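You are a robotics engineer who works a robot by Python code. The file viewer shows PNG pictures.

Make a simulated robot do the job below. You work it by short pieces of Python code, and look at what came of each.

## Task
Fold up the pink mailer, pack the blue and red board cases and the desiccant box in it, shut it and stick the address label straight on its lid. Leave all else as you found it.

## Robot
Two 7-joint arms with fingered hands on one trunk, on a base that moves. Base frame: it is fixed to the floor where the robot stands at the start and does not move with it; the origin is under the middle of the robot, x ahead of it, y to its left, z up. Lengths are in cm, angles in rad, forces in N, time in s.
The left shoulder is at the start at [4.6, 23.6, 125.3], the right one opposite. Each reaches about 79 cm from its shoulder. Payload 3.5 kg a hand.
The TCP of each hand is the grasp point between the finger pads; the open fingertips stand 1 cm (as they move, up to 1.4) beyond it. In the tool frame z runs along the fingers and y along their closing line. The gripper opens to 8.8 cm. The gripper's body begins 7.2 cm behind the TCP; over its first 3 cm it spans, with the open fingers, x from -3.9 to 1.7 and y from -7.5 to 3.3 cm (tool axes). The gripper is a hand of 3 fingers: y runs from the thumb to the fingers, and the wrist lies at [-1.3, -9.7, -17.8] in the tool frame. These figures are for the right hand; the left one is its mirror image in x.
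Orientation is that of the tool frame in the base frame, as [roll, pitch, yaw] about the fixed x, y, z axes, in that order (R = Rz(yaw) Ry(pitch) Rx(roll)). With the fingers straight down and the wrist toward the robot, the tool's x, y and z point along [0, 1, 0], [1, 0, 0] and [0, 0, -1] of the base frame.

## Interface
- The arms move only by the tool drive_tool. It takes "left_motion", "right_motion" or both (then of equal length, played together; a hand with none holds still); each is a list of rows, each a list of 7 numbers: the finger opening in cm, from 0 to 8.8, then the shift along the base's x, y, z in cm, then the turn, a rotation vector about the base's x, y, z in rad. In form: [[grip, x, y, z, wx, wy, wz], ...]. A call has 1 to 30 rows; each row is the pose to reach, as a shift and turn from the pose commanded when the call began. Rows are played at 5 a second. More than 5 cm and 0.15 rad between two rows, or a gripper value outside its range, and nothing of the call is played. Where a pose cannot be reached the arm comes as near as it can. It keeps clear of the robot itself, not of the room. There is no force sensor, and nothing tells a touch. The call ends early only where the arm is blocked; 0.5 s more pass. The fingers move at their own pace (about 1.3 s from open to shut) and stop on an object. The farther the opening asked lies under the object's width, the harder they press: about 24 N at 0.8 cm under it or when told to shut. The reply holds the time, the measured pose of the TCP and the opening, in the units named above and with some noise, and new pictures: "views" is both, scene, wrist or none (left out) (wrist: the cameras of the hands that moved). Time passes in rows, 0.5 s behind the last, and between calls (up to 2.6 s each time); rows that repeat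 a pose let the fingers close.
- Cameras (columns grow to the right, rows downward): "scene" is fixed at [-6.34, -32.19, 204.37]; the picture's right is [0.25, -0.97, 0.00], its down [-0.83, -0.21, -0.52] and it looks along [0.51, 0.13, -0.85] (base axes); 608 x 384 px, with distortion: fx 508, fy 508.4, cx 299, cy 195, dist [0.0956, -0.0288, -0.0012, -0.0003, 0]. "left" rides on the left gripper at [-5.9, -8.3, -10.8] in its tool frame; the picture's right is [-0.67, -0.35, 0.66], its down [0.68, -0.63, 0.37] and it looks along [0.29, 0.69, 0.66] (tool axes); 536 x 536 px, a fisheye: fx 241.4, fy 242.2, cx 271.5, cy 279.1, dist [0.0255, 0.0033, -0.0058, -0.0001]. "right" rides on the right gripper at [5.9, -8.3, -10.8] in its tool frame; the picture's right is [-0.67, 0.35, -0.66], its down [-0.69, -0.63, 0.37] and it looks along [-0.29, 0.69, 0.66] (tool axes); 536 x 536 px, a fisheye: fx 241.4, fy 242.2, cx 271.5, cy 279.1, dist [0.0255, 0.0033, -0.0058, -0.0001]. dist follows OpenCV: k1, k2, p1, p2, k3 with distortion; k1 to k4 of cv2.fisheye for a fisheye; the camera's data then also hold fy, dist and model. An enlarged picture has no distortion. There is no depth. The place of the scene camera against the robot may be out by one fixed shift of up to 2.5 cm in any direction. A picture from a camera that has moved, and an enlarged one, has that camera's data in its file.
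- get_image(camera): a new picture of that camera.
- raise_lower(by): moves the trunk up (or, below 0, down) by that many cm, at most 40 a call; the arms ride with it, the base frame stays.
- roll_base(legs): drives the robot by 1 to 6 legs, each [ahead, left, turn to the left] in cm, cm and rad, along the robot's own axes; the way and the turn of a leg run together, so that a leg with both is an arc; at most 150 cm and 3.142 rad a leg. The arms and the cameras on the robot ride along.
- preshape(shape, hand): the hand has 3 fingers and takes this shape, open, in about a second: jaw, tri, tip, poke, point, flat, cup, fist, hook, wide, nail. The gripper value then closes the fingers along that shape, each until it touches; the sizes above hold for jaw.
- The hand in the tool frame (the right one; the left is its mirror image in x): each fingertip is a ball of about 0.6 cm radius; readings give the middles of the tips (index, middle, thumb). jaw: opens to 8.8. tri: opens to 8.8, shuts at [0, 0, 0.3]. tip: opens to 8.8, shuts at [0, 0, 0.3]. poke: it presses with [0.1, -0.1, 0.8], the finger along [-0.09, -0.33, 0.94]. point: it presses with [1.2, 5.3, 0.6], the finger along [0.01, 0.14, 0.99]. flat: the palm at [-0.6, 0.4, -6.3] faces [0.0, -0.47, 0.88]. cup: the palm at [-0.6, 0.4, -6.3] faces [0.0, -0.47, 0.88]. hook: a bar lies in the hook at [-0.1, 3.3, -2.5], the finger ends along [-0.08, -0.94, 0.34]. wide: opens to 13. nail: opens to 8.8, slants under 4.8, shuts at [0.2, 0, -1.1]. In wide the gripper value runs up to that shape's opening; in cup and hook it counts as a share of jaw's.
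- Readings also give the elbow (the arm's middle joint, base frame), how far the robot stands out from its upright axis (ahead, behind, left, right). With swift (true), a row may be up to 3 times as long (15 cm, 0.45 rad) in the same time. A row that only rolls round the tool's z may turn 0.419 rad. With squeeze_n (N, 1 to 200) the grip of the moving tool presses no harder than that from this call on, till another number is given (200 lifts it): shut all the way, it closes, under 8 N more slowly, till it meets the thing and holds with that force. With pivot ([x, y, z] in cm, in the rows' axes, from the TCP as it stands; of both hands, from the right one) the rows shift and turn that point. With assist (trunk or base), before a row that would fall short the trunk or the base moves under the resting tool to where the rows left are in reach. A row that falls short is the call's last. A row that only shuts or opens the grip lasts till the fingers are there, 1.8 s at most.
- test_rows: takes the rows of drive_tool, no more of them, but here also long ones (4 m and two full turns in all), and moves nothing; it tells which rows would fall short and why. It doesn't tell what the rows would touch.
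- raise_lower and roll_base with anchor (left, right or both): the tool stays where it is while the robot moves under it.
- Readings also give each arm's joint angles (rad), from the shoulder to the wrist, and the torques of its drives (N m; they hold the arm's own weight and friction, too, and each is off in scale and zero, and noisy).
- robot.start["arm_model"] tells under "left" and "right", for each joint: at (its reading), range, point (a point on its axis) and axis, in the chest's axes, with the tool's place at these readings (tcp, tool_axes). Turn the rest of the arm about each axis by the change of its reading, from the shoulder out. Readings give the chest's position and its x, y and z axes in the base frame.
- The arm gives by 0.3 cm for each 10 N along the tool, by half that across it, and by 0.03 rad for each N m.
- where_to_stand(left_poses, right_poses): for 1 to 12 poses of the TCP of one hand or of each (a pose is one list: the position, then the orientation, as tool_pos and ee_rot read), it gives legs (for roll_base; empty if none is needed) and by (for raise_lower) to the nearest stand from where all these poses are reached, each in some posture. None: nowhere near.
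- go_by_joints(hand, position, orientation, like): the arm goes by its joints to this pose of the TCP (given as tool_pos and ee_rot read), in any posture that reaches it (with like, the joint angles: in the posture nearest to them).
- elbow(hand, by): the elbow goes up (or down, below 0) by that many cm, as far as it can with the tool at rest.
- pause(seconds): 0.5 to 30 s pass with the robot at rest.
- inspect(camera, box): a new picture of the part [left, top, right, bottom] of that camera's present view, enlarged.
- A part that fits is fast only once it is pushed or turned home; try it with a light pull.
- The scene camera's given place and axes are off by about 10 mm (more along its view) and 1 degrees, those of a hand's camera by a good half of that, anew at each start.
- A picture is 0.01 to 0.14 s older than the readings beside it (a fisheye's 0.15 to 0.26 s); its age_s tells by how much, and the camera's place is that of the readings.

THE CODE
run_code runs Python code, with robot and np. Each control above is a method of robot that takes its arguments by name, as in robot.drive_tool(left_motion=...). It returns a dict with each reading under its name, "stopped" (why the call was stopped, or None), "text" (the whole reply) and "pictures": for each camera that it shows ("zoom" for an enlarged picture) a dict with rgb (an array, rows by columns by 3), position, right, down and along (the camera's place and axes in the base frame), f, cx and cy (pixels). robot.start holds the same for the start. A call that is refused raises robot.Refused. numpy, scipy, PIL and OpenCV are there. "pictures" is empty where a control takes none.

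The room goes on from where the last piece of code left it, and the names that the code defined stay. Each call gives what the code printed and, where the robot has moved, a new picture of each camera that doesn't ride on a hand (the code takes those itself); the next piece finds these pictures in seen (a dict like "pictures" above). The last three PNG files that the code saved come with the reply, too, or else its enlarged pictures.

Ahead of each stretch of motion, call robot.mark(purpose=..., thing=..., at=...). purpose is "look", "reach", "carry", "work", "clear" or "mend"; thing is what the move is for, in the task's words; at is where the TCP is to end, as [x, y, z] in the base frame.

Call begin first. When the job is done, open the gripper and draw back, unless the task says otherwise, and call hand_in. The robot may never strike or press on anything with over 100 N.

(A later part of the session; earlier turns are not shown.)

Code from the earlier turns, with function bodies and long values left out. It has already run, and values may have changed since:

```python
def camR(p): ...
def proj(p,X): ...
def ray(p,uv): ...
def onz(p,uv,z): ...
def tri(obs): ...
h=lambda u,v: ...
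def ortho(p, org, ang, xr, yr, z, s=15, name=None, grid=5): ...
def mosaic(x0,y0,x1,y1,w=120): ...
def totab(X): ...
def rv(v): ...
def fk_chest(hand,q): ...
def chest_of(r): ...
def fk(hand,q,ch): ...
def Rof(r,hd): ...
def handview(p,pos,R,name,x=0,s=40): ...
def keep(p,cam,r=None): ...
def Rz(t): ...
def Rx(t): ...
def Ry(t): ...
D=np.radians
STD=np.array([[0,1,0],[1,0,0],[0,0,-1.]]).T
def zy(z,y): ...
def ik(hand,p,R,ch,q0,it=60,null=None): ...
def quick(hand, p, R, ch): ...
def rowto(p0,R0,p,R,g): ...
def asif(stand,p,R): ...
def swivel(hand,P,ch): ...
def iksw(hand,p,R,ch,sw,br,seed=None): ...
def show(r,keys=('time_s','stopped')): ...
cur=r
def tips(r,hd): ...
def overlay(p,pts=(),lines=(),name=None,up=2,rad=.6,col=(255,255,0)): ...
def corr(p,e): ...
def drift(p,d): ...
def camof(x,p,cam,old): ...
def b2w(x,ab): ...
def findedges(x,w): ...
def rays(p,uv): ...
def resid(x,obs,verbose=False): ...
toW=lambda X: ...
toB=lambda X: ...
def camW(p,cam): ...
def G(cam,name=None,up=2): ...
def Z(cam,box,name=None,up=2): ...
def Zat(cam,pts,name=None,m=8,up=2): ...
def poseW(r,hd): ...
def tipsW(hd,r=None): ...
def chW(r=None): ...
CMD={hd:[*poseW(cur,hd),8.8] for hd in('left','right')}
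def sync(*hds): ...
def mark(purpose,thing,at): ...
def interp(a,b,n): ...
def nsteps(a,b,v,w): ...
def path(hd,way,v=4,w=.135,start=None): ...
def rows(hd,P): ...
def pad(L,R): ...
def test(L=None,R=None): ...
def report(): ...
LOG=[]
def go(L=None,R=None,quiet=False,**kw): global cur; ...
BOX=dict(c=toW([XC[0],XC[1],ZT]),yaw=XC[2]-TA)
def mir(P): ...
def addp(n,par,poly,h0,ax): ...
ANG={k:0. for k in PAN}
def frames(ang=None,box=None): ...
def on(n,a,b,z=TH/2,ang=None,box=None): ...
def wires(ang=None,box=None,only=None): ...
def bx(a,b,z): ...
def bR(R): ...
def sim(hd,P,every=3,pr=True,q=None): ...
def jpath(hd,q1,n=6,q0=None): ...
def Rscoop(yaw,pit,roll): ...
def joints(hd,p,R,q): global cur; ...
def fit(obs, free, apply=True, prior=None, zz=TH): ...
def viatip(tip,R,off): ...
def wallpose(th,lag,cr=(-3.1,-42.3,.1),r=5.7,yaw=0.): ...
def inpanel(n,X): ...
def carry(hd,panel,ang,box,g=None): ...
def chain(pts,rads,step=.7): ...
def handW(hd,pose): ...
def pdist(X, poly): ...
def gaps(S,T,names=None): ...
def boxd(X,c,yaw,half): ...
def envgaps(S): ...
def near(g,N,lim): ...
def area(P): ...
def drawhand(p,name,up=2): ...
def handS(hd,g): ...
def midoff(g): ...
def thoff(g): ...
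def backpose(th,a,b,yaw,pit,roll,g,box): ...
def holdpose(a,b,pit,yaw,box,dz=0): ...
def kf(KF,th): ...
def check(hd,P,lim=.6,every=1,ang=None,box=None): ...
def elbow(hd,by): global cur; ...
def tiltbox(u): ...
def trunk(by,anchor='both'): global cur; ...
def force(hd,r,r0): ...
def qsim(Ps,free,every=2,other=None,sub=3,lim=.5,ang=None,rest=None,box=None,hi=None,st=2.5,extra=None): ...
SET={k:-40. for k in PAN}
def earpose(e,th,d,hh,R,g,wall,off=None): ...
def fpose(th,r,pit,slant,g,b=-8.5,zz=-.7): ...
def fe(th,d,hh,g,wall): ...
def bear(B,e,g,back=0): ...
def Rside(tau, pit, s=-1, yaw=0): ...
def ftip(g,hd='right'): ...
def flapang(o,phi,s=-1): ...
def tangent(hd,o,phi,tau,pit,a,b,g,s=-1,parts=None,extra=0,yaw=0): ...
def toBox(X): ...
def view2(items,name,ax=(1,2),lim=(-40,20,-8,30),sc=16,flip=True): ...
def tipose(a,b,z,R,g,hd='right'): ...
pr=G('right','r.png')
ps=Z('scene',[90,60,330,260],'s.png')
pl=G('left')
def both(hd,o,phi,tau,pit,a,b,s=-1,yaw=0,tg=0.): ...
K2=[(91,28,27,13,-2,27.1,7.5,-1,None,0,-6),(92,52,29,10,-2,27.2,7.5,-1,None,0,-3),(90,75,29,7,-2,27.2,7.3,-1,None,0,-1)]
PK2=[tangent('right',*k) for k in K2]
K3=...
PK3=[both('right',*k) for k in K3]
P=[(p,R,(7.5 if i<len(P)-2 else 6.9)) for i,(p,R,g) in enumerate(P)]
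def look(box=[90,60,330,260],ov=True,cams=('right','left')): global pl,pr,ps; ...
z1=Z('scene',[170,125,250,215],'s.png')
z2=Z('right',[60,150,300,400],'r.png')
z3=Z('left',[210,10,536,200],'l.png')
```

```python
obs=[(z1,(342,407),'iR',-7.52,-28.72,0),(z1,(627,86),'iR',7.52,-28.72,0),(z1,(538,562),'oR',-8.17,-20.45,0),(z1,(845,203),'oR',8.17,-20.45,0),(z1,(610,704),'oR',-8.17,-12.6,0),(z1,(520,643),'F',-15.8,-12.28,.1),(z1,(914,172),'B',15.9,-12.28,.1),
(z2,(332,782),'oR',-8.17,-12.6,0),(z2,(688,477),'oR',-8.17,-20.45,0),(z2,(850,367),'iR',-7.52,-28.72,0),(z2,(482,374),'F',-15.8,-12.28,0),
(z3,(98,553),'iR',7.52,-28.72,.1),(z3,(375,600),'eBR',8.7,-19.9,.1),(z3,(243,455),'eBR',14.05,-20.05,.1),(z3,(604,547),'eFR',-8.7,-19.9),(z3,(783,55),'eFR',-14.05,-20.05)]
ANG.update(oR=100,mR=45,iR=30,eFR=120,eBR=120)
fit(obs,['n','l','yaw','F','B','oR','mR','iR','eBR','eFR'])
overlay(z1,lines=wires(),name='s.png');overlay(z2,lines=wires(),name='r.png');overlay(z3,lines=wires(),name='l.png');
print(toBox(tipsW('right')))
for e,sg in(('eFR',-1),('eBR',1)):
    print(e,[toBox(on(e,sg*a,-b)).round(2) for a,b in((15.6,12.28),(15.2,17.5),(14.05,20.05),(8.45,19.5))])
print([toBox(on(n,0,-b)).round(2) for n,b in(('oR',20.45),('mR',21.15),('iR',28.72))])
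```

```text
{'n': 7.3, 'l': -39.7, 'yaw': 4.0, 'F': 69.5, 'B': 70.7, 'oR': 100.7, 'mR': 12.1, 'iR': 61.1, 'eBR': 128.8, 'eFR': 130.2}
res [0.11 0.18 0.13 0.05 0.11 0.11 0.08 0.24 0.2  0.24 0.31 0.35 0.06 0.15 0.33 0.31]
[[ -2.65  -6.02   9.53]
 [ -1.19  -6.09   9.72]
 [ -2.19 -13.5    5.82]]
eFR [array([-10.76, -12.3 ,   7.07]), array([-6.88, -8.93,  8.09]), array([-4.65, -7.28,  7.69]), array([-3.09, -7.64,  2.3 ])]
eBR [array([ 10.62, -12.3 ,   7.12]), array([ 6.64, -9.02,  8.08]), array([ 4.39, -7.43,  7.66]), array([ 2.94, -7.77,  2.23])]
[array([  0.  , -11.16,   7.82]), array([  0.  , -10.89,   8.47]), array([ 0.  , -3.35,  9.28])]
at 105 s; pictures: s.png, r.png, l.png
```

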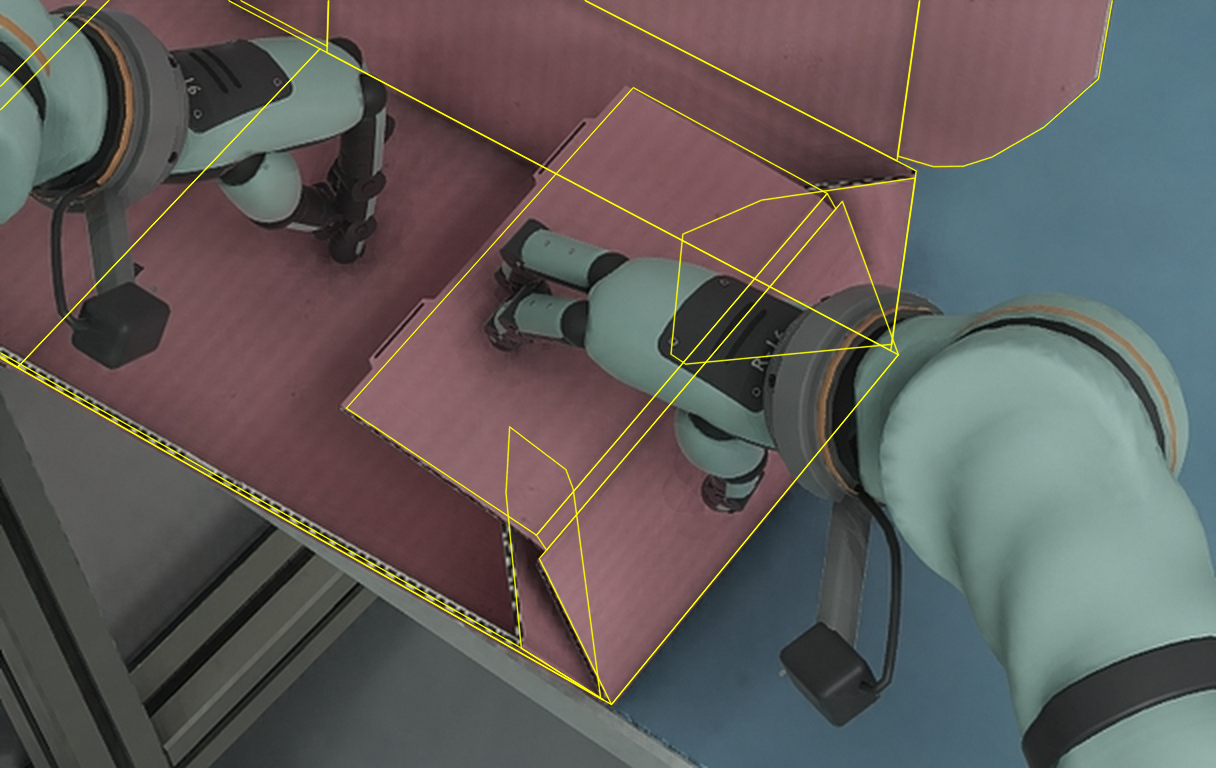

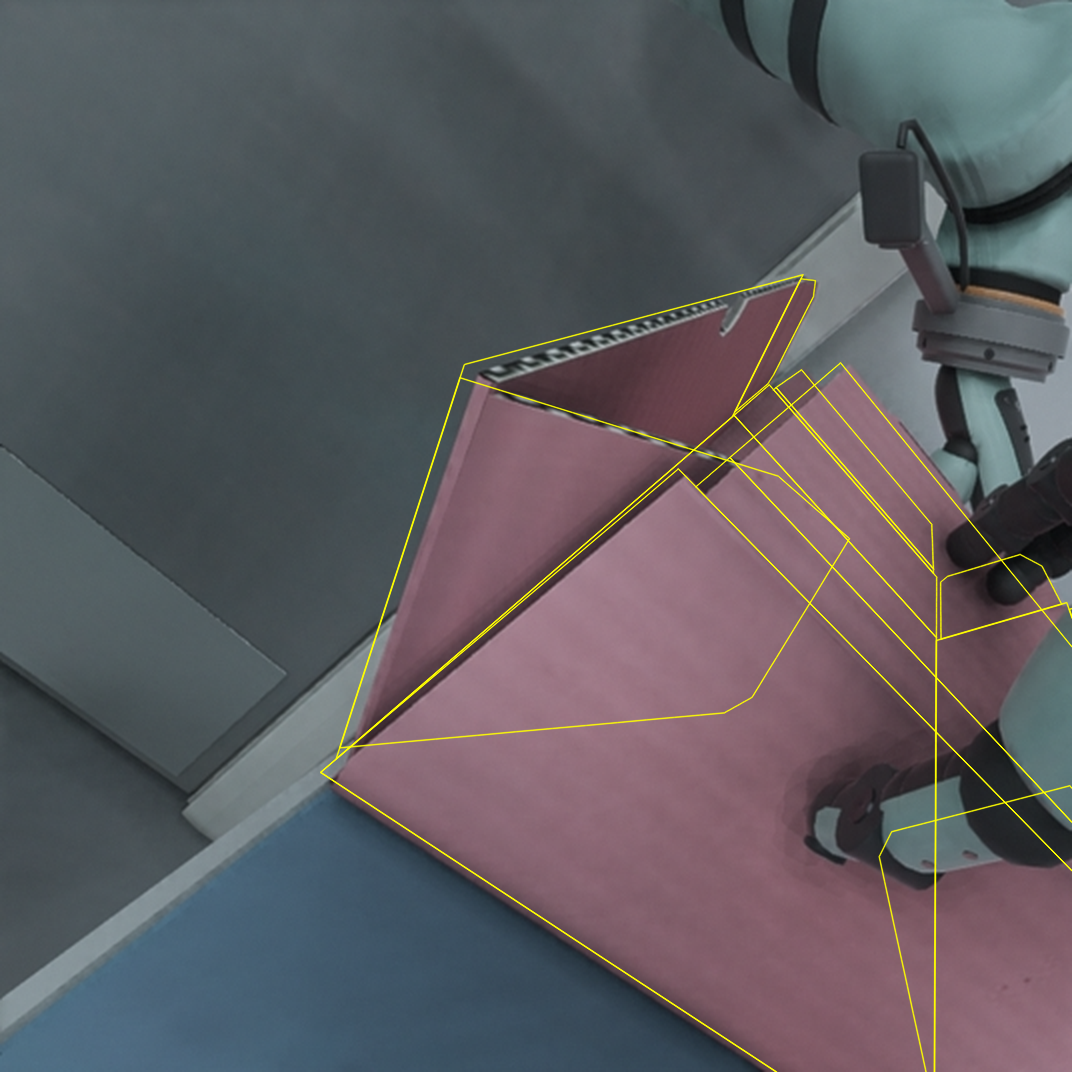

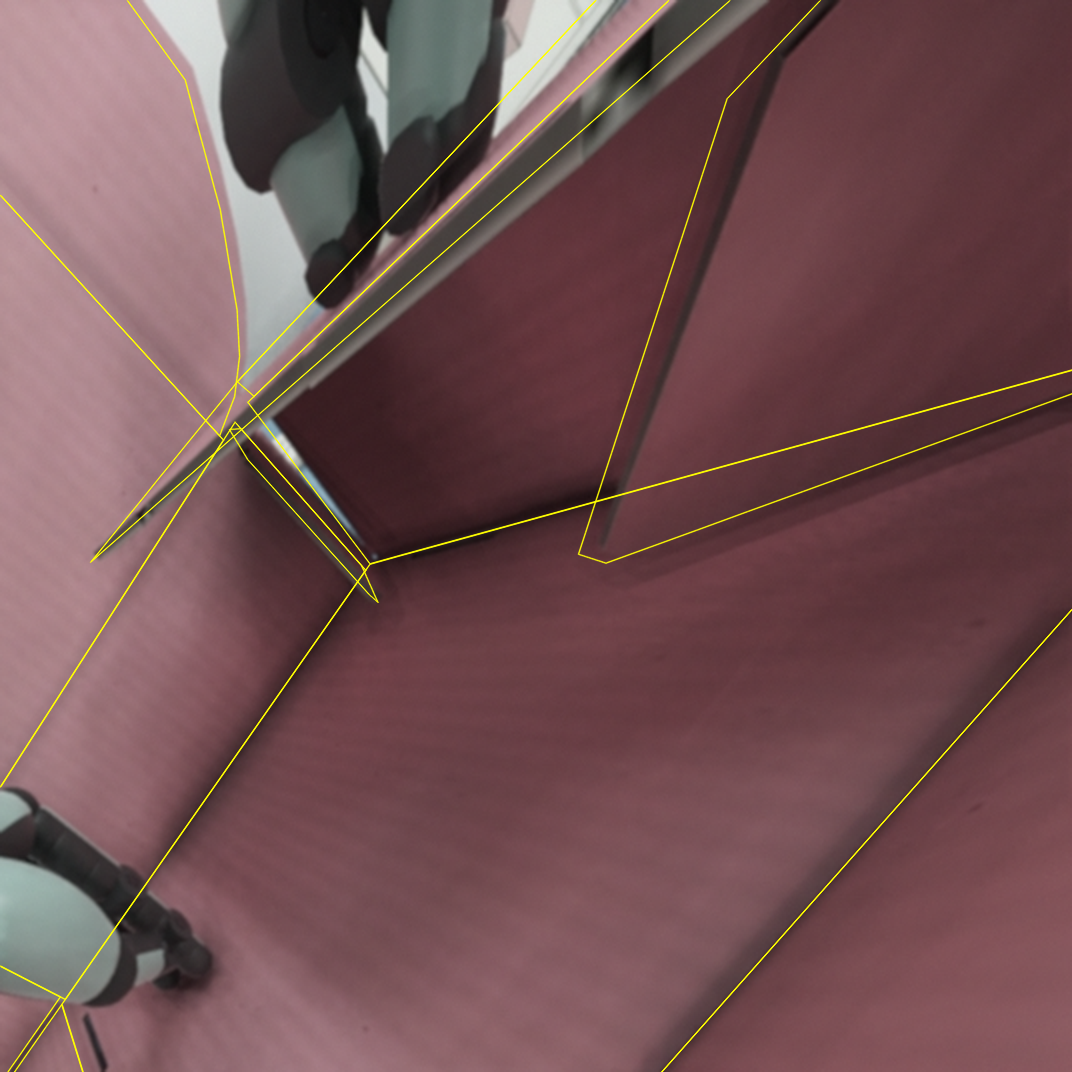

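```python
def Rh(roll,pit,yaw=0): return bR(Rz(D(yaw))@Rx(D(roll))@Ry(D(-pit))@STD)   # roll<0: points to the right
def tang(hd,panel,A,a,b,R,g,off,side=-1,parts=None,lo=-.4):
    T=frames(A);nrm=T[panel][0][:,2]*side
    p=on(panel,a,b,.1+side*.7,A)-R@off
    for d in np.arange(lo,6,.03):
        S,N=handW(hd,(p+d*nrm,R,g));m=np.isin(N,parts) if parts else np.ones(len(N),bool)
        if gaps(S,T,[panel])[panel][m].min()>=0: break
    return (p+d*nrm,R,g)
def armclr(hd,q):
    p,R,J,A=fk(hd,q,chW());seg=np.r_[np.linspace(J[1],J[3],12),np.linspace(J[3],J[5],14)]
    hdl=np.linalg.norm(np.c_[seg[:,:2]-[-15.5,-12.8],np.minimum(seg[:,2]-12.8,0)],axis=1).min()
    post=np.linalg.norm(np.maximum(np.c_[np.abs(seg[:,0]+6.15)-2.55,-8.7-seg[:,1]],0),axis=1).min()
    return 'handle %.1f post %.1f maxl %.1f'%(hdl,post,seg[:,1].max())
def simL(P,every=2,q=None):
    qs=sim('left',P,pr=False,q=q)
    for i,q in enumerate(qs):
        if i%every==every-1 or i==len(qs)-1:
            p,R,J,A=fk('left',q,chW());print(' ',i,q,'err %.1f'%np.linalg.norm(p-P[i][0]),'elb',J[3].round(),'wr',J[5].round(),armclr('left',q))
    return qs
def show(hd,ps_,A,lab='',lim=1.0):
    S,N=handW(hd,ps_);T=frames(A);o='left' if hd=='right' else 'right';S2,N2=handW(o,CMD[o])
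    dd=(np.linalg.norm(S[:,None,:3]-S2[None,:,:3],axis=-1)-S[:,3,None]-S2[None,:,3]).min()
    print(lab,'g %.1f'%ps_[2],'tcp',toBox(ps_[0]).round(1),'tip',toBox(ps_[0]+ps_[1]@ftip(ps_[2],hd)).round(1),'th',toBox(ps_[0]+ps_[1]@thoff(ps_[2])).round(1),near(gaps(S,T),N,lim),'|',near(envgaps(S),N,2),'hands %.1f'%dd)
for roll,pit,yaw,g in((-18,0,0,5),(-18,0,12,5),(-12,5,10,5)):
    print(roll,pit,yaw,g)
    R_=Rh(roll,pit,yaw);PE=[]
    for e in (0,20,40,60,80,100,120,140,155,165):
        A={'eBL':e};ps_=tang('left','eBL',A,8.17+5.3,12.28+6.0,R_,g,ftip(g,'left'));PE.append(ps_);show('left',ps_,A,e)
    simL(path('left',PE),3)
```

```text
-18 0 0 5
0 g 5.0 tcp [ 7.8 18.2  5.1] tip [10.9 18.3  4.8] th [ 4.7 18.1  4.9] eBL/index 0.0 |  hands 21.4
20 g 5.0 tcp [ 5.9 18.2  5.8] tip [ 9.  18.3  5.4] th [ 2.8 18.1  5.6] eBL/index 0.0 |  hands 21.6
40 g 5.0 tcp [ 4.1 17.6  6.4] tip [ 7.2 17.7  6.1] th [ 1.  17.5  6.2] eBL/index 0.0 |  hands 21.4
60 g 5.0 tcp [ 2.6 16.4  6.9] tip [ 5.7 16.4  6.6] th [-0.6 16.3  6.8] eBL/index 0.0 |  hands 20.6
80 g 5.0 tcp [ 1.5 14.6  7.3] tip [ 4.6 14.7  7. ] th [-1.6 14.5  7.1] eBL/index 0.0 |  hands 19.4
100 g 5.0 tcp [ 1.1 12.5  7.5] tip [ 4.1 12.6  7.1] th [-2.1 12.4  7.3] eBL/index 0.0 |  hands 17.5
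120 g 5.0 tcp [ 1.4 10.2  7.4] tip [ 4.4 10.3  7. ] th [-1.8 10.2  7.2] eBL/index 0.0 |  hands 15.3
140 g 5.0 tcp [2.5 8.3 7. ] tip [5.5 8.4 6.6] th [-0.7  8.2  6.8] eBL/index 0.0 |  hands 13.4
155 g 5.0 tcp [3.7 7.1 6.6] tip [6.8 7.2 6.2] th [0.5 7.1 6.4] eBL/index 0.0 |  hands 12.3
165 g 5.0 tcp [4.7 6.6 6.2] tip [7.7 6.7 5.9] th [1.5 6.5 6. ] eBL/index 0.0 |  hands 11.6
  2 [ 0.65  0.48 -0.27  1.43  1.1  -1.31  0.55] err 0.0 elb [-26. -18.  16.] wr [  2. -19.  21.] handle 5.3 post 9.7 maxl -17.5
  5 [ 0.61  0.55 -0.21  1.52  1.22 -1.41  0.65] err 0.0 elb [-28. -16.  16.] wr [  0. -16.  23.] handle 2.9 post 7.1 maxl -15.5
  8 [ 0.54  0.53 -0.26  1.74  1.16 -1.5   0.86] err 0.0 elb [-29. -16.  15.] wr [ -3. -21.  24.] handle 6.0 post 11.2 maxl -16.4
  11 [ 0.62  0.41 -0.34  1.65  1.03 -1.48  0.91] err 0.0 elb [-26. -20.  15.] wr [  0. -26.  23.] handle 9.2 post 14.9 maxl -19.6
  12 [ 0.65  0.39 -0.35  1.6   1.01 -1.45  0.89] err 0.0 elb [-25. -20.  15.] wr [  1. -27.  23.] handle 9.5 post 15.2 maxl -20.2
-18 0 12 5
0 g 5.0 tcp [ 7.8 17.5  5.1] tip [10.8 18.3  4.8] th [ 4.8 16.8  4.9] eBL/index 0.0 |  hands 19.1
20 g 5.0 tcp [ 5.9 17.5  5.8] tip [ 8.9 18.3  5.5] th [ 2.9 16.8  5.6] eBL/index 0.0 |  hands 19.3
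40 g 5.0 tcp [ 4.1 16.9  6.4] tip [ 7.1 17.6  6.1] th [ 1.  16.1  6.3] eBL/index 0.0 |  hands 19.0
60 g 5.0 tcp [ 2.6 15.6  7. ] tip [ 5.6 16.4  6.6] th [-0.4 14.9  6.8] eBL/index 0.0 |  hands 18.3
80 g 5.0 tcp [ 1.6 13.9  7.3] tip [ 4.6 14.7  7. ] th [-1.5 13.2  7.1] eBL/index 0.0 |  hands 17.1
100 g 5.0 tcp [ 1.1 11.8  7.5] tip [ 4.1 12.6  7.1] th [-1.9 11.1  7.3] eBL/index 0.0 |  hands 15.6
120 g 5.0 tcp [1.4 9.7 7.4] tip [ 4.4 10.4  7. ] th [-1.6  8.9  7.2] eBL/index 0.0 |  hands 13.6
140 g 5.0 tcp [2.5 7.7 7. ] tip [5.5 8.4 6.7] th [-0.6  7.   6.8] eBL/index 0.0 |  hands 11.6
155 g 5.0 tcp [3.7 6.5 6.6] tip [6.7 7.3 6.2] th [0.6 5.8 6.4] eBL/index 0.0 |  hands 10.3
165 g 5.0 tcp [4.7 6.  6.2] tip [7.6 6.7 5.9] th [1.6 5.3 6.1] eBL/index 0.0 |  hands 9.6
  2 [ 0.58  0.41 -0.28  1.54  0.89 -1.35  0.72] err 0.0 elb [-27. -20.  14.] wr [  1. -23.  20.] handle 8.1 post 13.0 maxl -19.5
  5 [ 0.61  0.45 -0.16  1.51  0.99 -1.42  0.84] err 0.0 elb [-27. -18.  15.] wr [  1. -18.  22.] handle 5.3 post 9.3 maxl -18.0
  8 [ 0.51  0.43 -0.19  1.77  0.98 -1.58  1.03] err 0.0 elb [-30. -19.  13.] wr [ -3. -22.  24.] handle 7.6 post 12.5 maxl -18.7
  11 [ 0.55  0.32 -0.29  1.77  0.85 -1.61  1.13] err 0.0 elb [-28. -22.  13.] wr [ -2. -28.  24.] handle 11.7 post 17.3 maxl -21.9
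  13 [ 0.61  0.28 -0.32  1.66  0.8  -1.55  1.12] err 0.0 elb [-26. -23.  13.] wr [  0. -30.  23.] handle 12.5 post 18.1 maxl -23.1
-12 5 10 5
0 g 5.0 tcp [ 8.  17.6  4.8] tip [11.  18.3  4.7] th [ 4.9 16.9  4.3] eBL/index 0.0 |  hands 17.4
20 g 5.0 tcp [ 6.1 17.6  5.5] tip [ 9.1 18.3  5.4] th [ 3. 17.  5.] eBL/index 0.0 |  hands 17.7
40 g 5.0 tcp [ 4.2 17.   6.1] tip [ 7.2 17.7  6.1] th [ 1.2 16.3  5.7] eBL/index 0.0 |  hands 17.4
60 g 5.0 tcp [ 2.6 15.7  6.7] tip [ 5.6 16.4  6.6] th [-0.4 15.1  6.2] eBL/index 0.0 |  hands 16.7
80 g 5.0 tcp [ 1.6 14.   7. ] tip [ 4.6 14.7  7. ] th [-1.5 13.3  6.6] eBL/index 0.0 |  hands 15.6
100 g 5.0 tcp [ 1.1 11.9  7.2] tip [ 4.1 12.6  7.1] th [-1.9 11.2  6.7] eBL/index 0.0 |  hands 14.0
120 g 5.0 tcp [1.4 9.7 7.1] tip [ 4.4 10.4  7. ] th [-1.7  9.1  6.6] eBL/index 0.0 |  hands 12.1
140 g 5.0 tcp [2.4 7.7 6.7] tip [5.4 8.4 6.7] th [-0.6  7.1  6.3] eBL/index 0.0 |  hands 10.0
155 g 5.0 tcp [3.7 6.6 6.3] tip [6.7 7.3 6.2] th [0.6 5.9 5.9] eBL/index 0.0 |  hands 8.5
165 g 5.0 tcp [4.6 6.  6. ] tip [7.6 6.7 5.9] th [1.6 5.4 5.5] eBL/index 0.0 |  hands 7.8
  2 [ 0.59  0.41 -0.27  1.53  0.81 -1.31  0.73] err 0.0 elb [-27. -19.  14.] wr [  1. -22.  20.] handle 7.8 post 12.6 maxl -19.4
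  5 [ 0.53  0.44 -0.19  1.66  0.85 -1.44  0.86] err 0.0 elb [-29. -18.  14.] wr [ -2. -21.  22.] handle 6.7 post 11.3 maxl -18.5
  8 [ 0.47  0.37 -0.24  1.85  0.79 -1.59  1.02] err 0.0 elb [-30. -21.  12.] wr [ -4. -26.  23.] handle 10.6 post 16.0 maxl -20.6
  11 [ 0.55  0.26 -0.33  1.74  0.66 -1.56  1.08] err 0.0 elb [-27. -24.  12.] wr [ -2. -31.  23.] handle 13.7 post 19.5 maxl -23.7
  12 [ 0.58  0.25 -0.35  1.69  0.64 -1.53  1.08] err 0.0 elb [-27. -24.  12.] wr [ -1. -31.  22.] handle 13.9 post 19.7 maxl -24.1
at 105 s; pictures: none, as the robot has not moved
```

```python
ReL=Rh(-13,4,16);g=5
def eL(e,d,hh,R=ReL,g=5,ex=0):
    A={'eBL':e};ps_=tang('left','eBL',A,8.17+hh,12.28+d,R,g,ftip(g,'left'));return ps_
PE=[eL(e,d,hh) for e,d,hh in((0,6.4,5.2),(20,6.1,5.1),(40,5.8,5.),(60,5.6,4.9),(80,5.6,4.8),(100,5.6,4.8),(120,5.6,4.9),(140,5.6,5.),(155,5.6,5.1),(166,5.6,5.2))]
t0=toBox(PE[0][0]+ReL@ftip(5,'left'));print(t0)
ent=[(CMD['left'][0]+[0,.3,2],None,1.5),tipose(6.5,14,7,Rh(-8,4,6),4.5,'left'),(*tipose(10.3,19.3,8.4,ReL,5,'left'),3.5),(*tipose(11.9,19.3,7.2,ReL,5,'left'),2.5),(*tipose(11.6,18.9,5,ReL,5,'left'),2.5)]
P1=path('left',ent);check('left',P1,.8)
P2=path('left',PE[1:],v=2.2,start=P1[-1])
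back=[eL(140,5.6,5.2),eL(115,5.6,5.6),eL(98,5.6,6.3)]
upE=tipose(4.6,13.3,10.2,Rh(-6,4,18),5,'left')
P3=path('left',back+[upE],v=2.5,start=P2[-1])
simL(P1+P2+P3,2)
S_=dict(SET);S_.update(eBL=-40,wL=-40,lid=-40)
A,A0=qsim(('left',P2+P3,P1[-1]),['eBL'],every=1,other=('right',CMD['right']),rest=S_)
print(len(P1),len(P2),len(P3));test(L=P1+P2+P3)
```

```text
[10.94 18.68  4.64]
   left 7 eBL/middle 0.6 
  1 [ 0.53  0.39 -0.38  1.74  0.8  -1.44  0.71] err 0.0 elb [-29. -20.  13.] wr [ -2. -28.  21.] handle 11.0 post 16.9 maxl -20.3
  3 [ 0.57  0.4  -0.24  1.72  0.84 -1.56  0.89] err 0.0 elb [-28. -20.  14.] wr [ -1. -24.  24.] handle 8.9 post 14.1 maxl -19.7
  5 [ 0.65  0.41 -0.15  1.55  0.83 -1.5   0.94] err 0.0 elb [-26. -19.  15.] wr [  1. -20.  25.] handle 6.6 post 10.9 maxl -19.1
  7 [ 0.65  0.38 -0.18  1.43  0.75 -1.35  0.88] err 0.0 elb [-25. -20.  15.] wr [  3. -20.  21.] handle 7.3 post 11.4 maxl -19.9
  9 [ 0.57  0.39 -0.18  1.57  0.76 -1.43  0.93] err 0.0 elb [-28. -20.  14.] wr [  0. -21.  22.] handle 7.5 post 11.8 maxl -19.7
  11 [ 0.5   0.37 -0.19  1.75  0.76 -1.54  1.02] err 0.0 elb [-30. -21.  12.] wr [ -3. -23.  23.] handle 9.2 post 13.9 maxl -20.5
  13 [ 0.47  0.31 -0.23  1.84  0.71 -1.63  1.11] err 0.0 elb [-30. -22.  11.] wr [ -4. -27.  23.] handle 11.9 post 17.2 maxl -22.4
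  15 [ 0.51  0.23 -0.29  1.79  0.62 -1.64  1.16] err 0.0 elb [-28. -25.  11.] wr [ -3. -31.  23.] handle 14.4 post 20.0 maxl -24.6
  17 [ 0.57  0.2  -0.32  1.68  0.58 -1.58  1.17] err 0.0 elb [-26. -25.  12.] wr [ -0. -32.  22.] handle 15.0 post 20.7 maxl -25.5
  19 [ 0.52  0.23 -0.29  1.79  0.63 -1.64  1.16] err 0.0 elb [-28. -25.  11.] wr [ -3. -31.  23.] handle 14.4 post 20.0 maxl -24.6
  21 [ 0.49  0.27 -0.24  1.84  0.69 -1.67  1.14] err 0.0 elb [-29. -23.  11.] wr [ -4. -28.  24.] handle 13.0 post 18.4 maxl -23.3
  23 [ 0.56  0.28 -0.23  1.87  0.71 -1.88  1.2 ] err 0.0 elb [-27. -23.  13.] wr [ -3. -29.  27.] handle 12.6 post 18.2 maxl -23.0
0 eBL=5 | eBL/middle -0.0 |  | hands 17.1 | other: iR/index -0.7
1 eBL=19 | eBL/index -0.0 |  | hands 16.9 | other: iR/index -0.7
2 eBL=39 | eBL/index -0.0 |  | hands 16.4 | other: iR/index -0.7
3 eBL=59 | eBL/index -0.0 |  | hands 15.4 | other: iR/index -0.7
4 eBL=79 | eBL/index -0.0 |  | hands 14.3 | other: iR/index -0.7
5 eBL=99 | eBL/index -0.0 |  | hands 12.9 | other: iR/index -0.7
6 eBL=119 | eBL/index -0.0 |  | hands 11.1 | other: iR/index -0.7
7 eBL=139 | eBL/index -0.0 |  | hands 9.2 | other: iR/index -0.7
8 eBL=154 | eBL/index -0.0 |  | hands 8.0 | other: iR/index -0.7
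9 eBL=165 | eBL/index -0.0 |  | hands 7.3 | other: iR/index -0.7
10 eBL=153 | eBL/index -0.0 |  | hands 8.3 | other: iR/index -0.7
11 eBL=139 | eBL/index -0.0 |  | hands 9.3 | other: iR/index -0.7
12 eBL=127 | eBL/index -0.0 |  | hands 10.6 | other: iR/index -0.7
13 eBL=114 | eBL/index -0.0 |  | hands 11.9 | other: iR/index -0.7
14 eBL=97 | eBL/index -0.0 |  | hands 13.6 | other: iR/index -0.7
15 eBL=87 |  |  | hands 13.5 | other: iR/index -0.7
max {'eBL': 165} set {'eBL': 87}
8 10 6
test 24 ['every row is in reach']
at 105 s; pictures: scene
```

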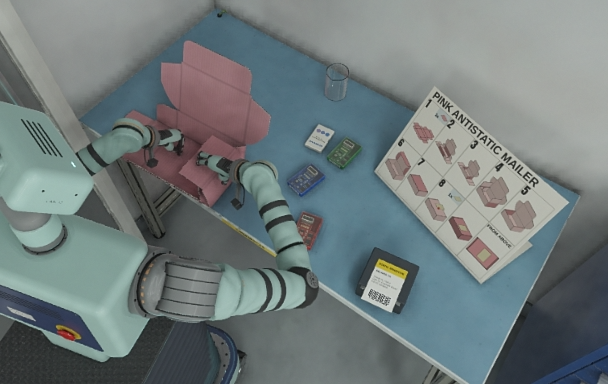

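```python
Re0=Rh(-12,4,21)
ent=[(CMD['left'][0]+[0,.3,2],None,1.5),tipose(6.5,14,7,Rh(-8,4,10),4.5,'left'),(*tipose(10.3,19.3,8.5,Re0,5,'left'),3.5),(*tipose(12.,19.3,7.3,Re0,5,'left'),2.5),(*tipose(11.7,18.9,5,Re0,5,'left'),2.5)]
P1=path('left',ent);check('left',P1,.8);simL(P1,2)
mark('reach','pink mailer (back-left ear)',P1[-1][0])
go(L=P1);print(armclr('left',cur['left_joint angles']))
look()
```

```text
left 7 wL/index 0.7 
   left 8 eBL/middle 0.6 
  1 [ 0.52  0.38 -0.39  1.74  0.77 -1.43  0.71] err 0.0 elb [-29. -21.  13.] wr [ -3. -29.  21.] handle 11.5 post 17.5 maxl -20.7
  3 [ 0.54  0.37 -0.29  1.74  0.77 -1.54  0.88] err 0.0 elb [-28. -21.  13.] wr [ -2. -26.  23.] handle 10.4 post 15.9 maxl -20.7
  5 [ 0.6   0.36 -0.19  1.65  0.76 -1.58  1.01] err 0.0 elb [-27. -20.  14.] wr [  0. -23.  24.] handle 8.8 post 13.6 maxl -20.5
  7 [ 0.69  0.36 -0.17  1.46  0.7  -1.47  1.01] err 0.0 elb [-24. -21.  16.] wr [  3. -21.  24.] handle 8.0 post 12.3 maxl -20.5
  8 [ 0.66  0.35 -0.19  1.44  0.66 -1.4   1.  ] err 0.0 elb [-25. -21.  15.] wr [  3. -22.  22.] handle 8.4 post 12.7 maxl -20.8
  msg ["left joints allow a turn about the tool's z of: [1.745, -1.745]"]
t 107.7
  left W [ 15.1  -21.66   5.32] err [ 0.16 -0.16  0.2 ] [0.1 0.1 0. ] open 4.85 elb [-25. -21.  15.] 
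     q [0.658, 0.34, -0.185, 1.457, 0.651, -1.417, 1.004] tq [12.48, 2.61, 1.78, 5.07, -0.22, 0.39, -0.03]
  right W [  5.85 -49.72   7.83] err [0.06 0.02 0.33] [ 1.3  0.1 -0.2] open 6.86 elb [-10. -90.  16.] 
     q [0.545, 0.642, -0.571, 1.792, 1.719, -0.96, -0.586] tq [4.22, 6.27, -0.55, 0.98, -0.62, -1.71, -0.19]
handle 8.3 post 12.7 maxl -20.8
at 108 s; pictures: scene, r.png, s.png, l.png
```

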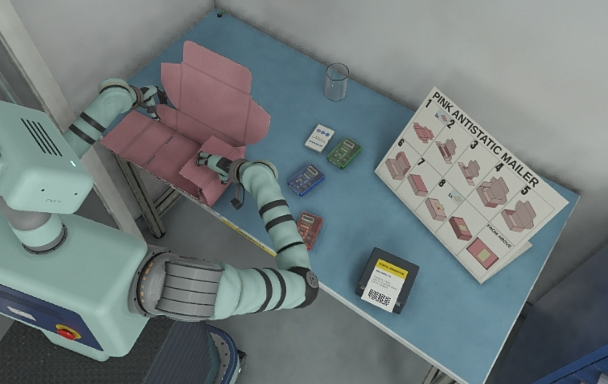

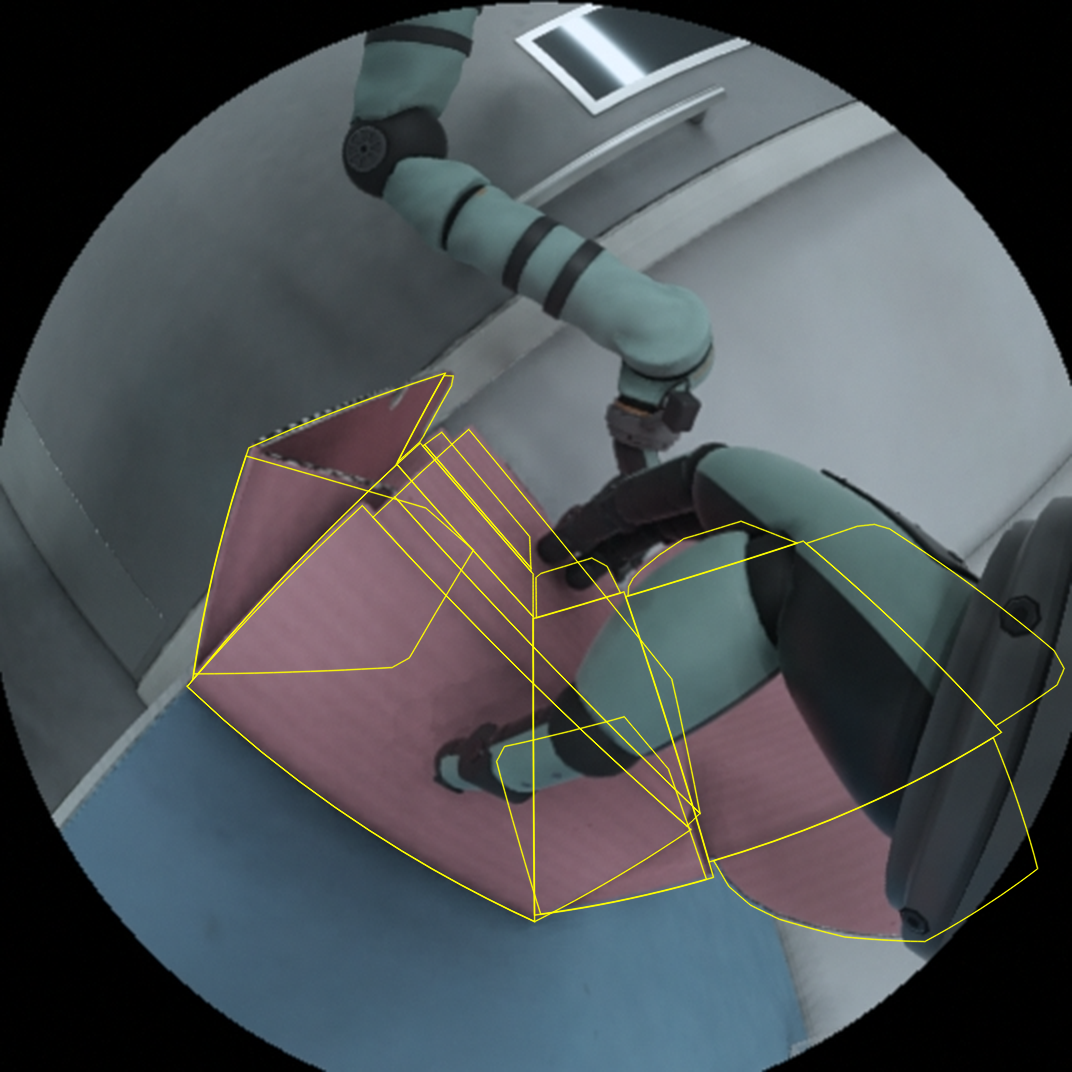

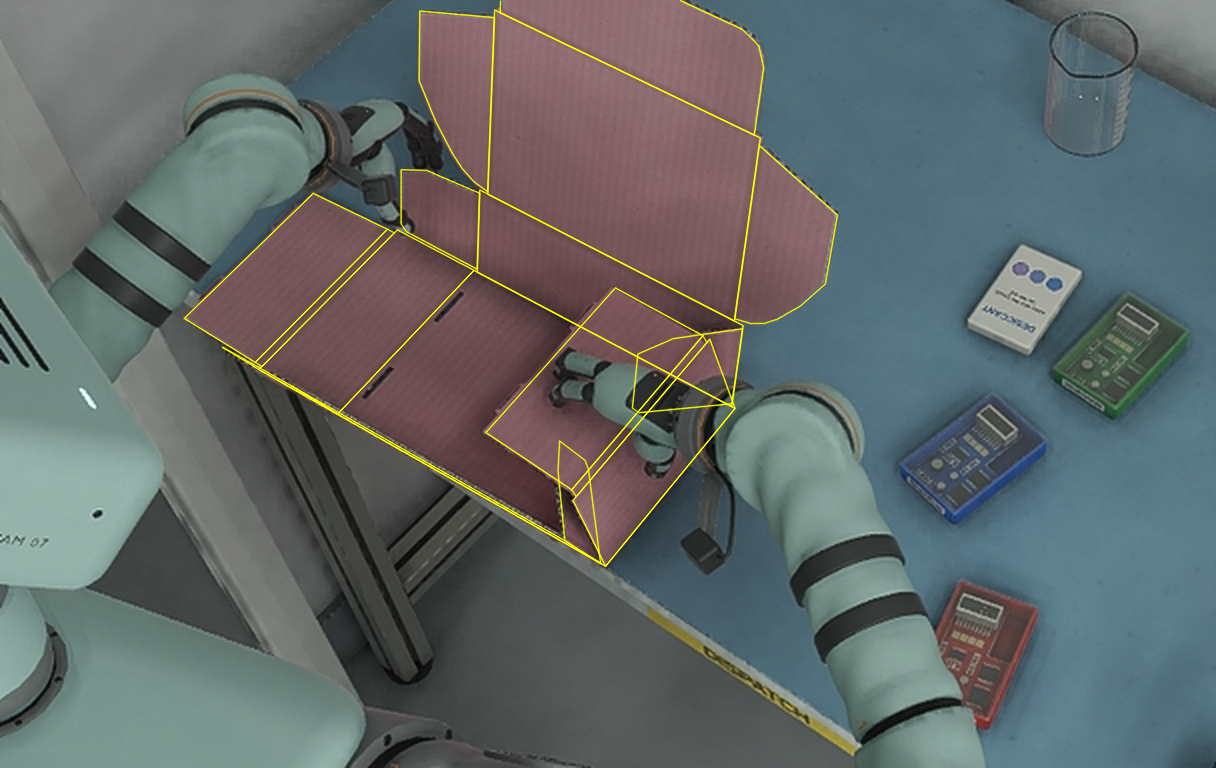

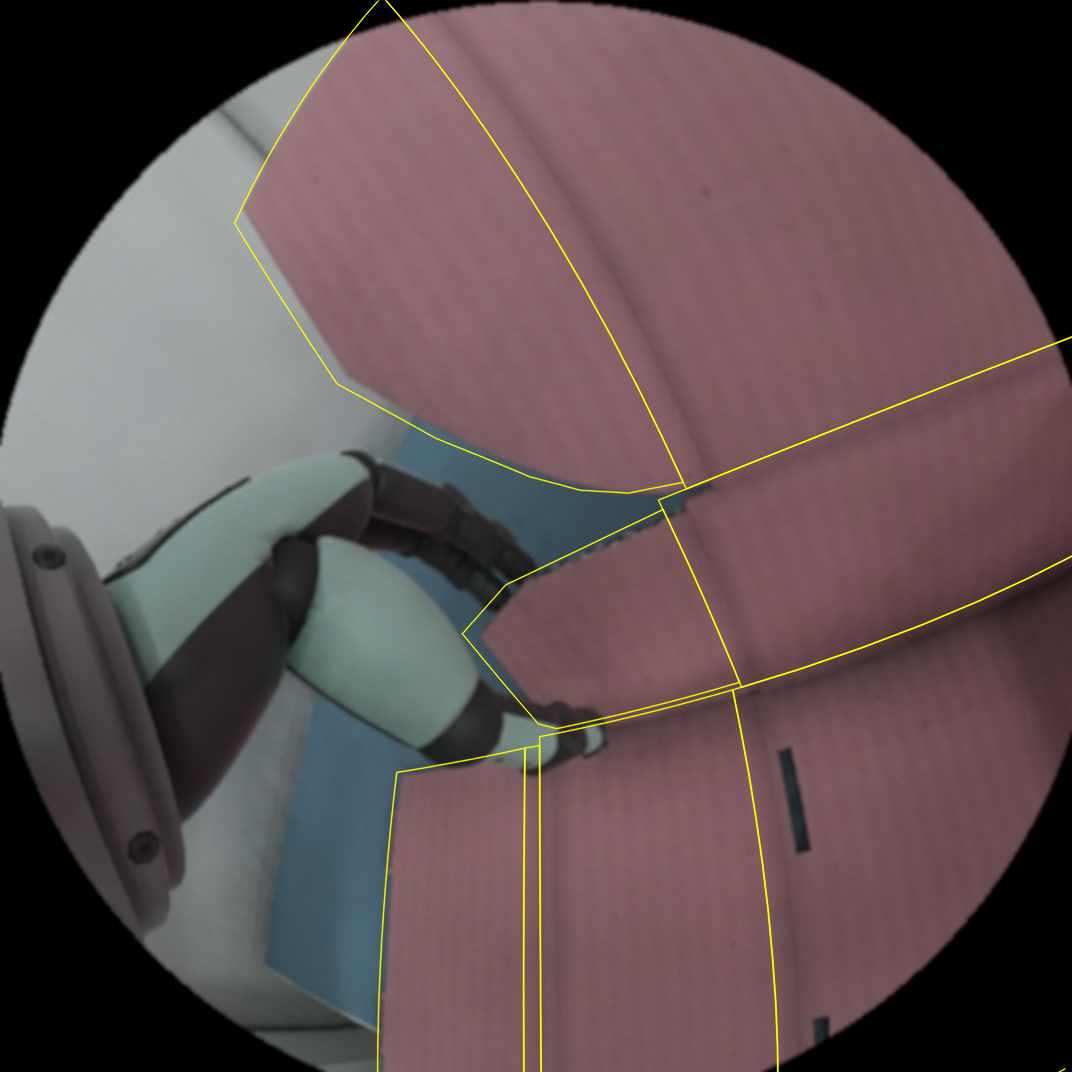

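```python
BOXR={**BOX,'c':BOX['c'].copy()}
obs=[(pl,(245,210),'wL',28.55,18.33),(pl,(347,374),'wL',22.75,18.33),(pl,(481,637),'eBL',14.05,20.05),(pl,(523,586),'eBL',15.2,17.5),(pl,(785,749),'base',5.95,11.95),(pl,(803,852),'base',2.65,11.95),(pl,(821,1018),'base',-2.65,11.95),(pl,(686,512),'eBL',15.6,12.28)]
fit(obs,['n','l','B']);BOXL={**BOX,'c':BOX['c'].copy()};print(BOXL['c']-BOXR['c'])
print(toBox(tipsW('left')))
def use(b): BOX.update({**b,'c':b['c'].copy()})
PE=[eL(e,d,hh,R) for e,d,hh,R in((3,6.7,5.2,Re0),(20,6.2,5.1,Re0),(40,5.8,5.,Rh(-12,4,19)),(60,5.6,4.9,ReL),(80,5.6,4.8,ReL),(100,5.6,4.8,ReL),(120,5.6,4.9,ReL),(140,5.6,5.,ReL),(155,5.6,5.1,ReL),(167,5.6,5.2,ReL))]
P2=path('left',PE,v=2.2)
back=[eL(140,5.6,5.2),eL(115,5.6,5.6),eL(98,5.6,6.3)]
upE=tipose(4.4,13.3,10.2,Rh(-6,4,18),5,'left')
P3=path('left',back+[upE],v=2.6,start=P2[-1])
mark('work','pink mailer (back-left ear)',P2[-1][0])
go(L=P2)
ANG['eBL']=166
look()
```

```text
{'n': 7.0, 'l': -40.4, 'B': 70.1}
res [0.02 0.09 0.16 0.03 0.01 0.04 0.02 0.09]
[-0.28 -0.68  0.  ]
[[12.46 18.75  5.28]
 [11.96 20.03  5.11]
 [ 6.4  16.92  4.82]]
  msg ["left joints allow a turn about the tool's z of: [2.618, -0.873]"]
t 110.1
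  left W [ 12.   -33.77   6.12] err [0.45 0.27 0.26] [0.1 0.3 0.1] open 4.96 elb [-26. -25.  13.] 
     q [0.597, 0.23, -0.37, 1.693, 0.602, -1.602, 1.232] tq [11.08, 1.26, 1.73, 4.5, -0.14, 0.35, 0.02]
  right W [  5.85 -49.69   7.8 ] err [0.06 0.05 0.3 ] [ 1.2 -0.1 -0.3] open 6.76 elb [-10. -89.  16.] 
     q [0.546, 0.641, -0.572, 1.792, 1.716, -0.962, -0.585] tq [4.13, 6.7, -0.13, 0.85, -0.76, -1.69, -0.13]
at 110 s; pictures: scene, r.png, s.png, l.png
```

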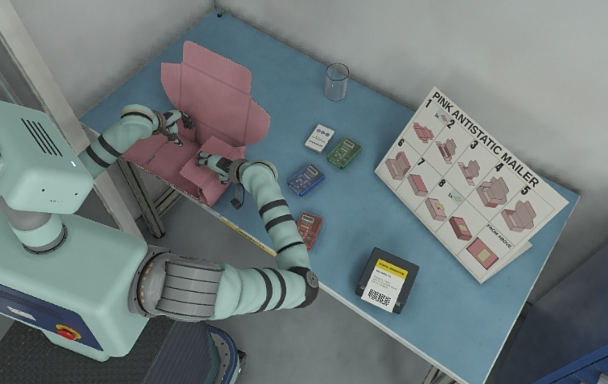

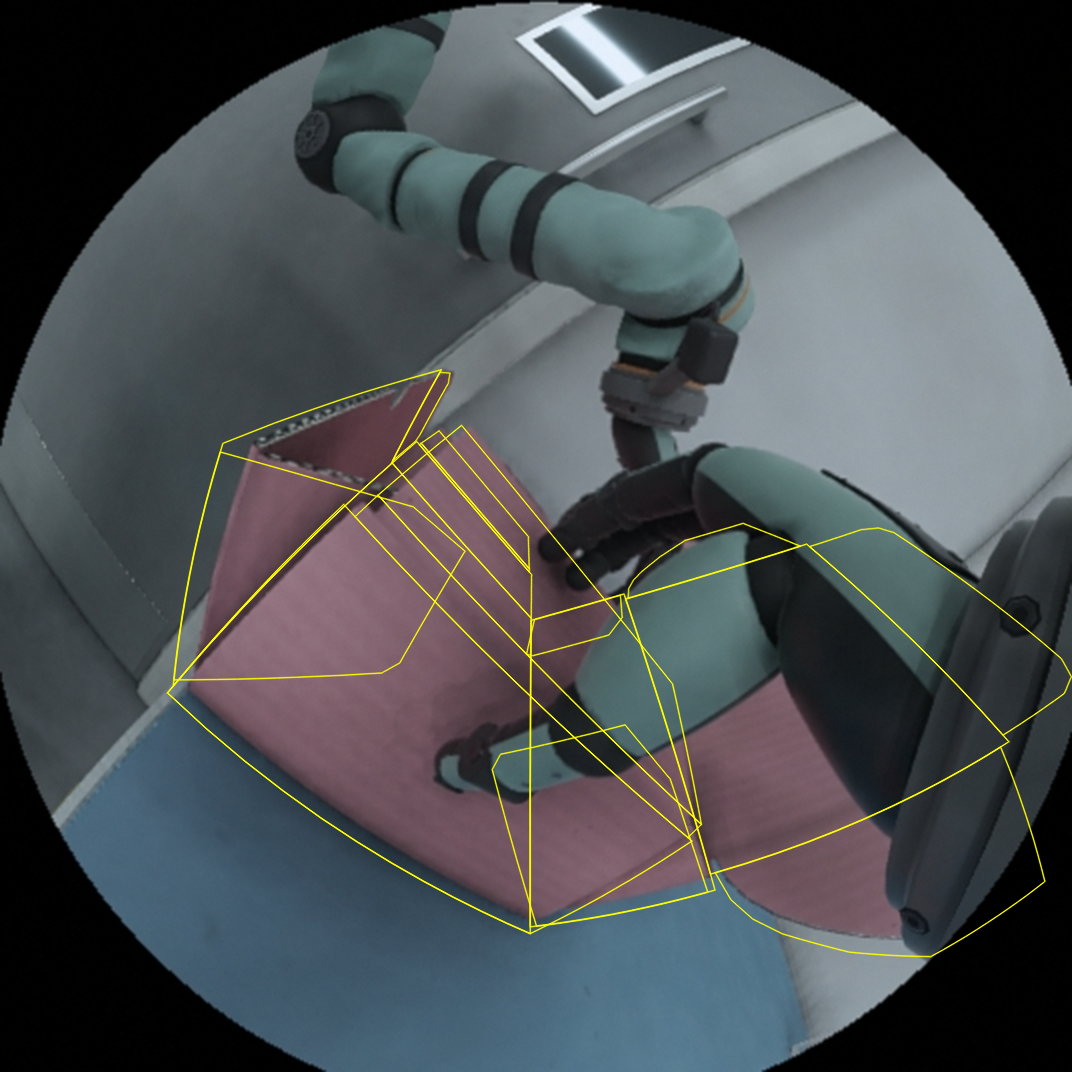

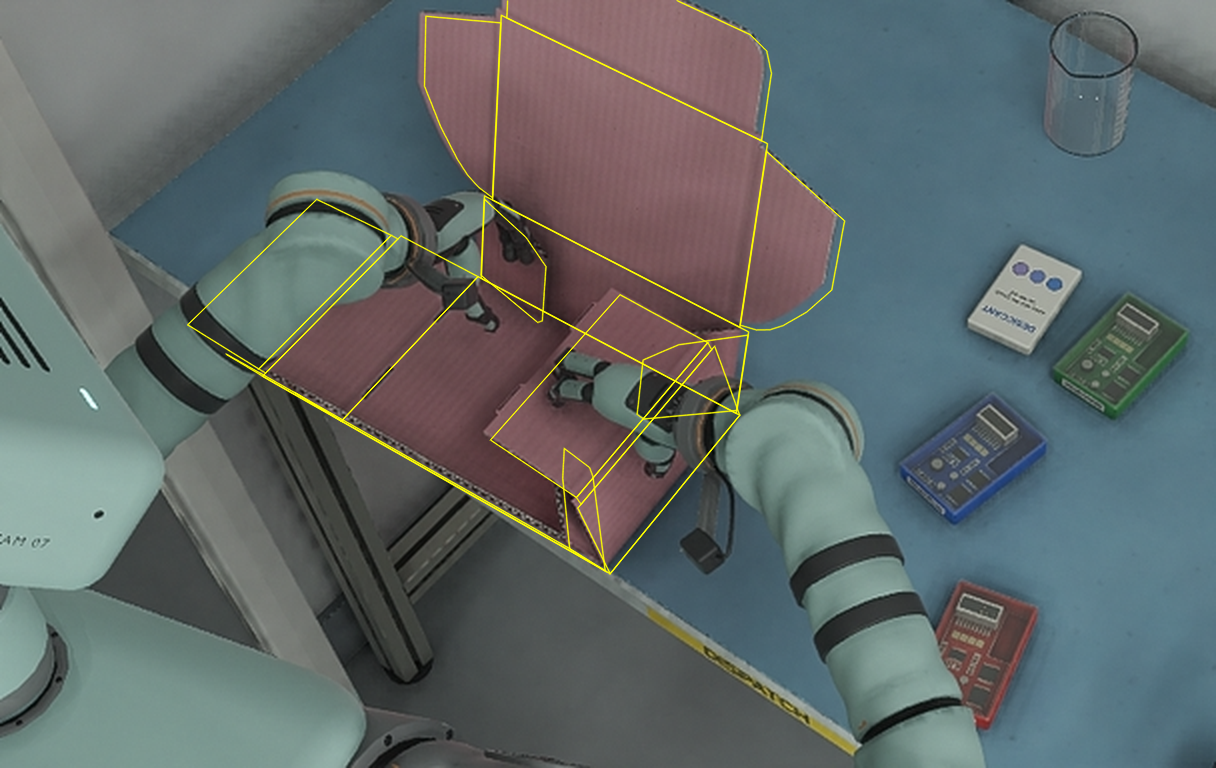

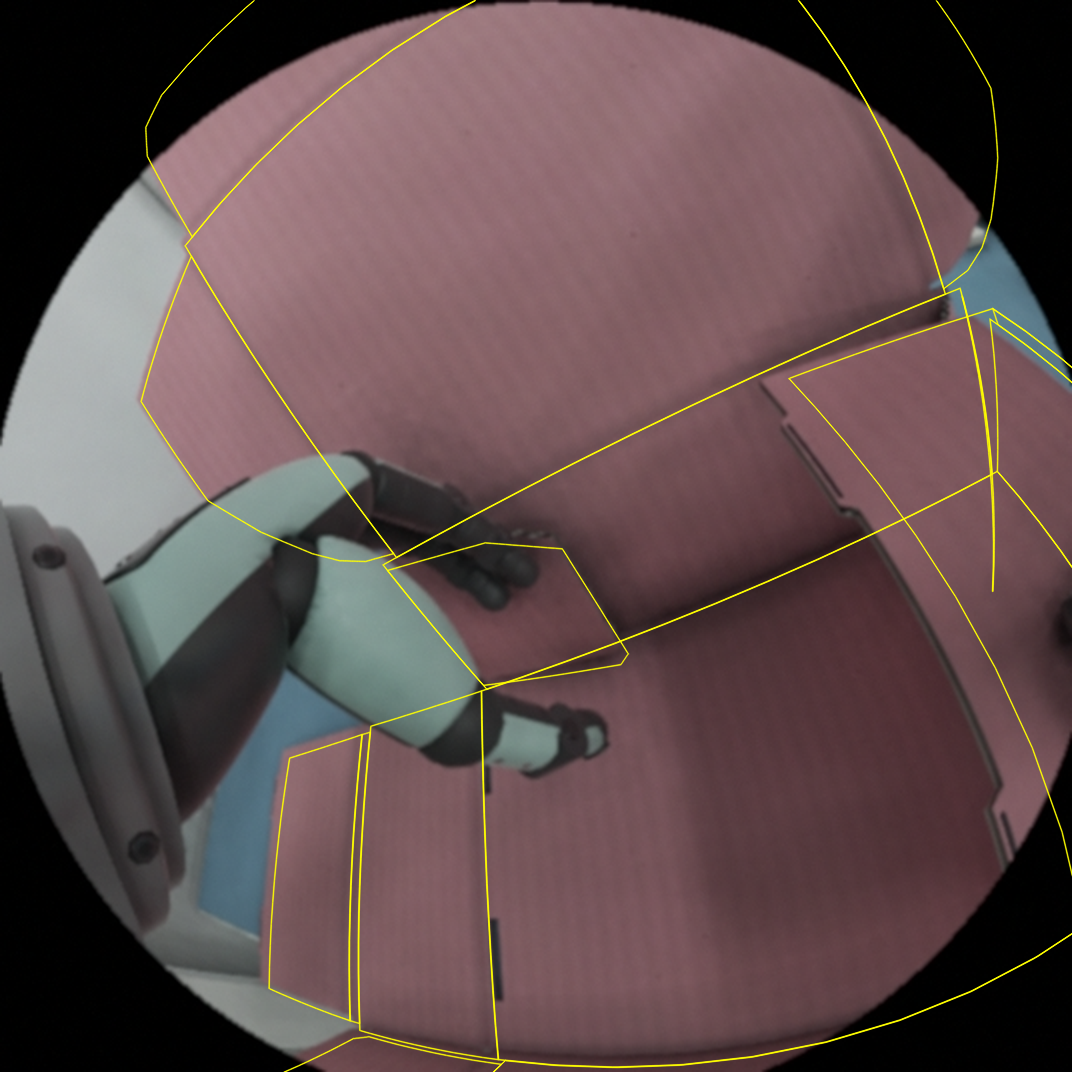

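```python
Rw=Rh(0,10,20)
hov=(bx(-4.6,9.8,10.2),Rw,8.8)
P3=path('left',back+[upE],v=2.6)+path('left',[hov],v=3,start=upE)
ANG['eBL']=89;check('left',P3[-4:],1.0);simL(P3,3)
mark('reach','pink mailer (front wall and back-left ear)',hov[0])
go(L=P3,quiet=True)
cur=robot.preshape(shape='wide',hand='left');LOG.append(cur);print(cur['text'])
CMD['left'][2]=13
look()
```

```text
2 [ 0.51  0.29 -0.33  1.83  0.67 -1.66  1.22] err 0.0 elb [-29. -23.  12.] wr [ -3. -30.  23.] handle 13.3 post 19.2 maxl -22.8
  5 [ 0.56  0.31 -0.28  1.9   0.73 -1.9   1.27] err 0.0 elb [-27. -22.  13.] wr [ -4. -29.  27.] handle 12.3 post 18.2 maxl -21.9
  8 [ 0.41  0.27 -0.43  2.15  0.52 -2.05  1.38] err 0.0 elb [-32. -24.  10.] wr [-10. -35.  26.] handle 17.2 post 24.0 maxl -23.8
  msg ["left joints allow a turn about the tool's z of: [5.585, -0.698]"]
time_s: 113.2
left_tool_pos: [66.95, 28.39, 90.47]
left_ee_rot: [2.97, -0.001, 1.617]
left_opening: 12.35
left_shape: wide
left_fingertips: [[-0.51, 6.76, -0.82], [1.08, 6.91, -0.99], [-0.03, -7.05, -1.17]]
left_joint angles: [0.407, 0.262, -0.414, 2.162, 0.532, -2.065, 1.37]
left_joint torques: [8.78, 0.7, 1.46, 4.01, -0.29, 0.06, 0.09]
left_elbow: [38.22, 46.42, 90.28]
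right_tool_pos: [63.84, 9.39, 87.79]
right_ee_rot: [2.666, 0.078, 2.797]
right_opening: 6.88
right_shape: jaw
right_fingertips: [[0.5, 3.94, 0.4], [-0.93, 4.13, 0.34], [-0.02, -4.15, 0.17]]
right_joint angles: [0.546, 0.641, -0.572, 1.789, 1.717, -0.962, -0.585]
right_joint torques: [3.87, 7.06, -0.07, 0.91, -0.63, -1.68, -0.21]
right_elbow: [34.51, -22.13, 95.97]
trunk travel left (down, up): [-25.5, 20.0]
robot x, y, heading: [18.81, 19.25, -0.108]
stands out: [54.4, 26.5, 36.2, 46.8]
chest position: [19.18, 18.97, 117.9]
chest axes: [[0.9881, -0.109, -0.1082], [0.1097, 0.994, 0.0004], [0.1075, -0.0123, 0.9941]]
at 113 s; pictures: scene, r.png, s.png, l.png
```

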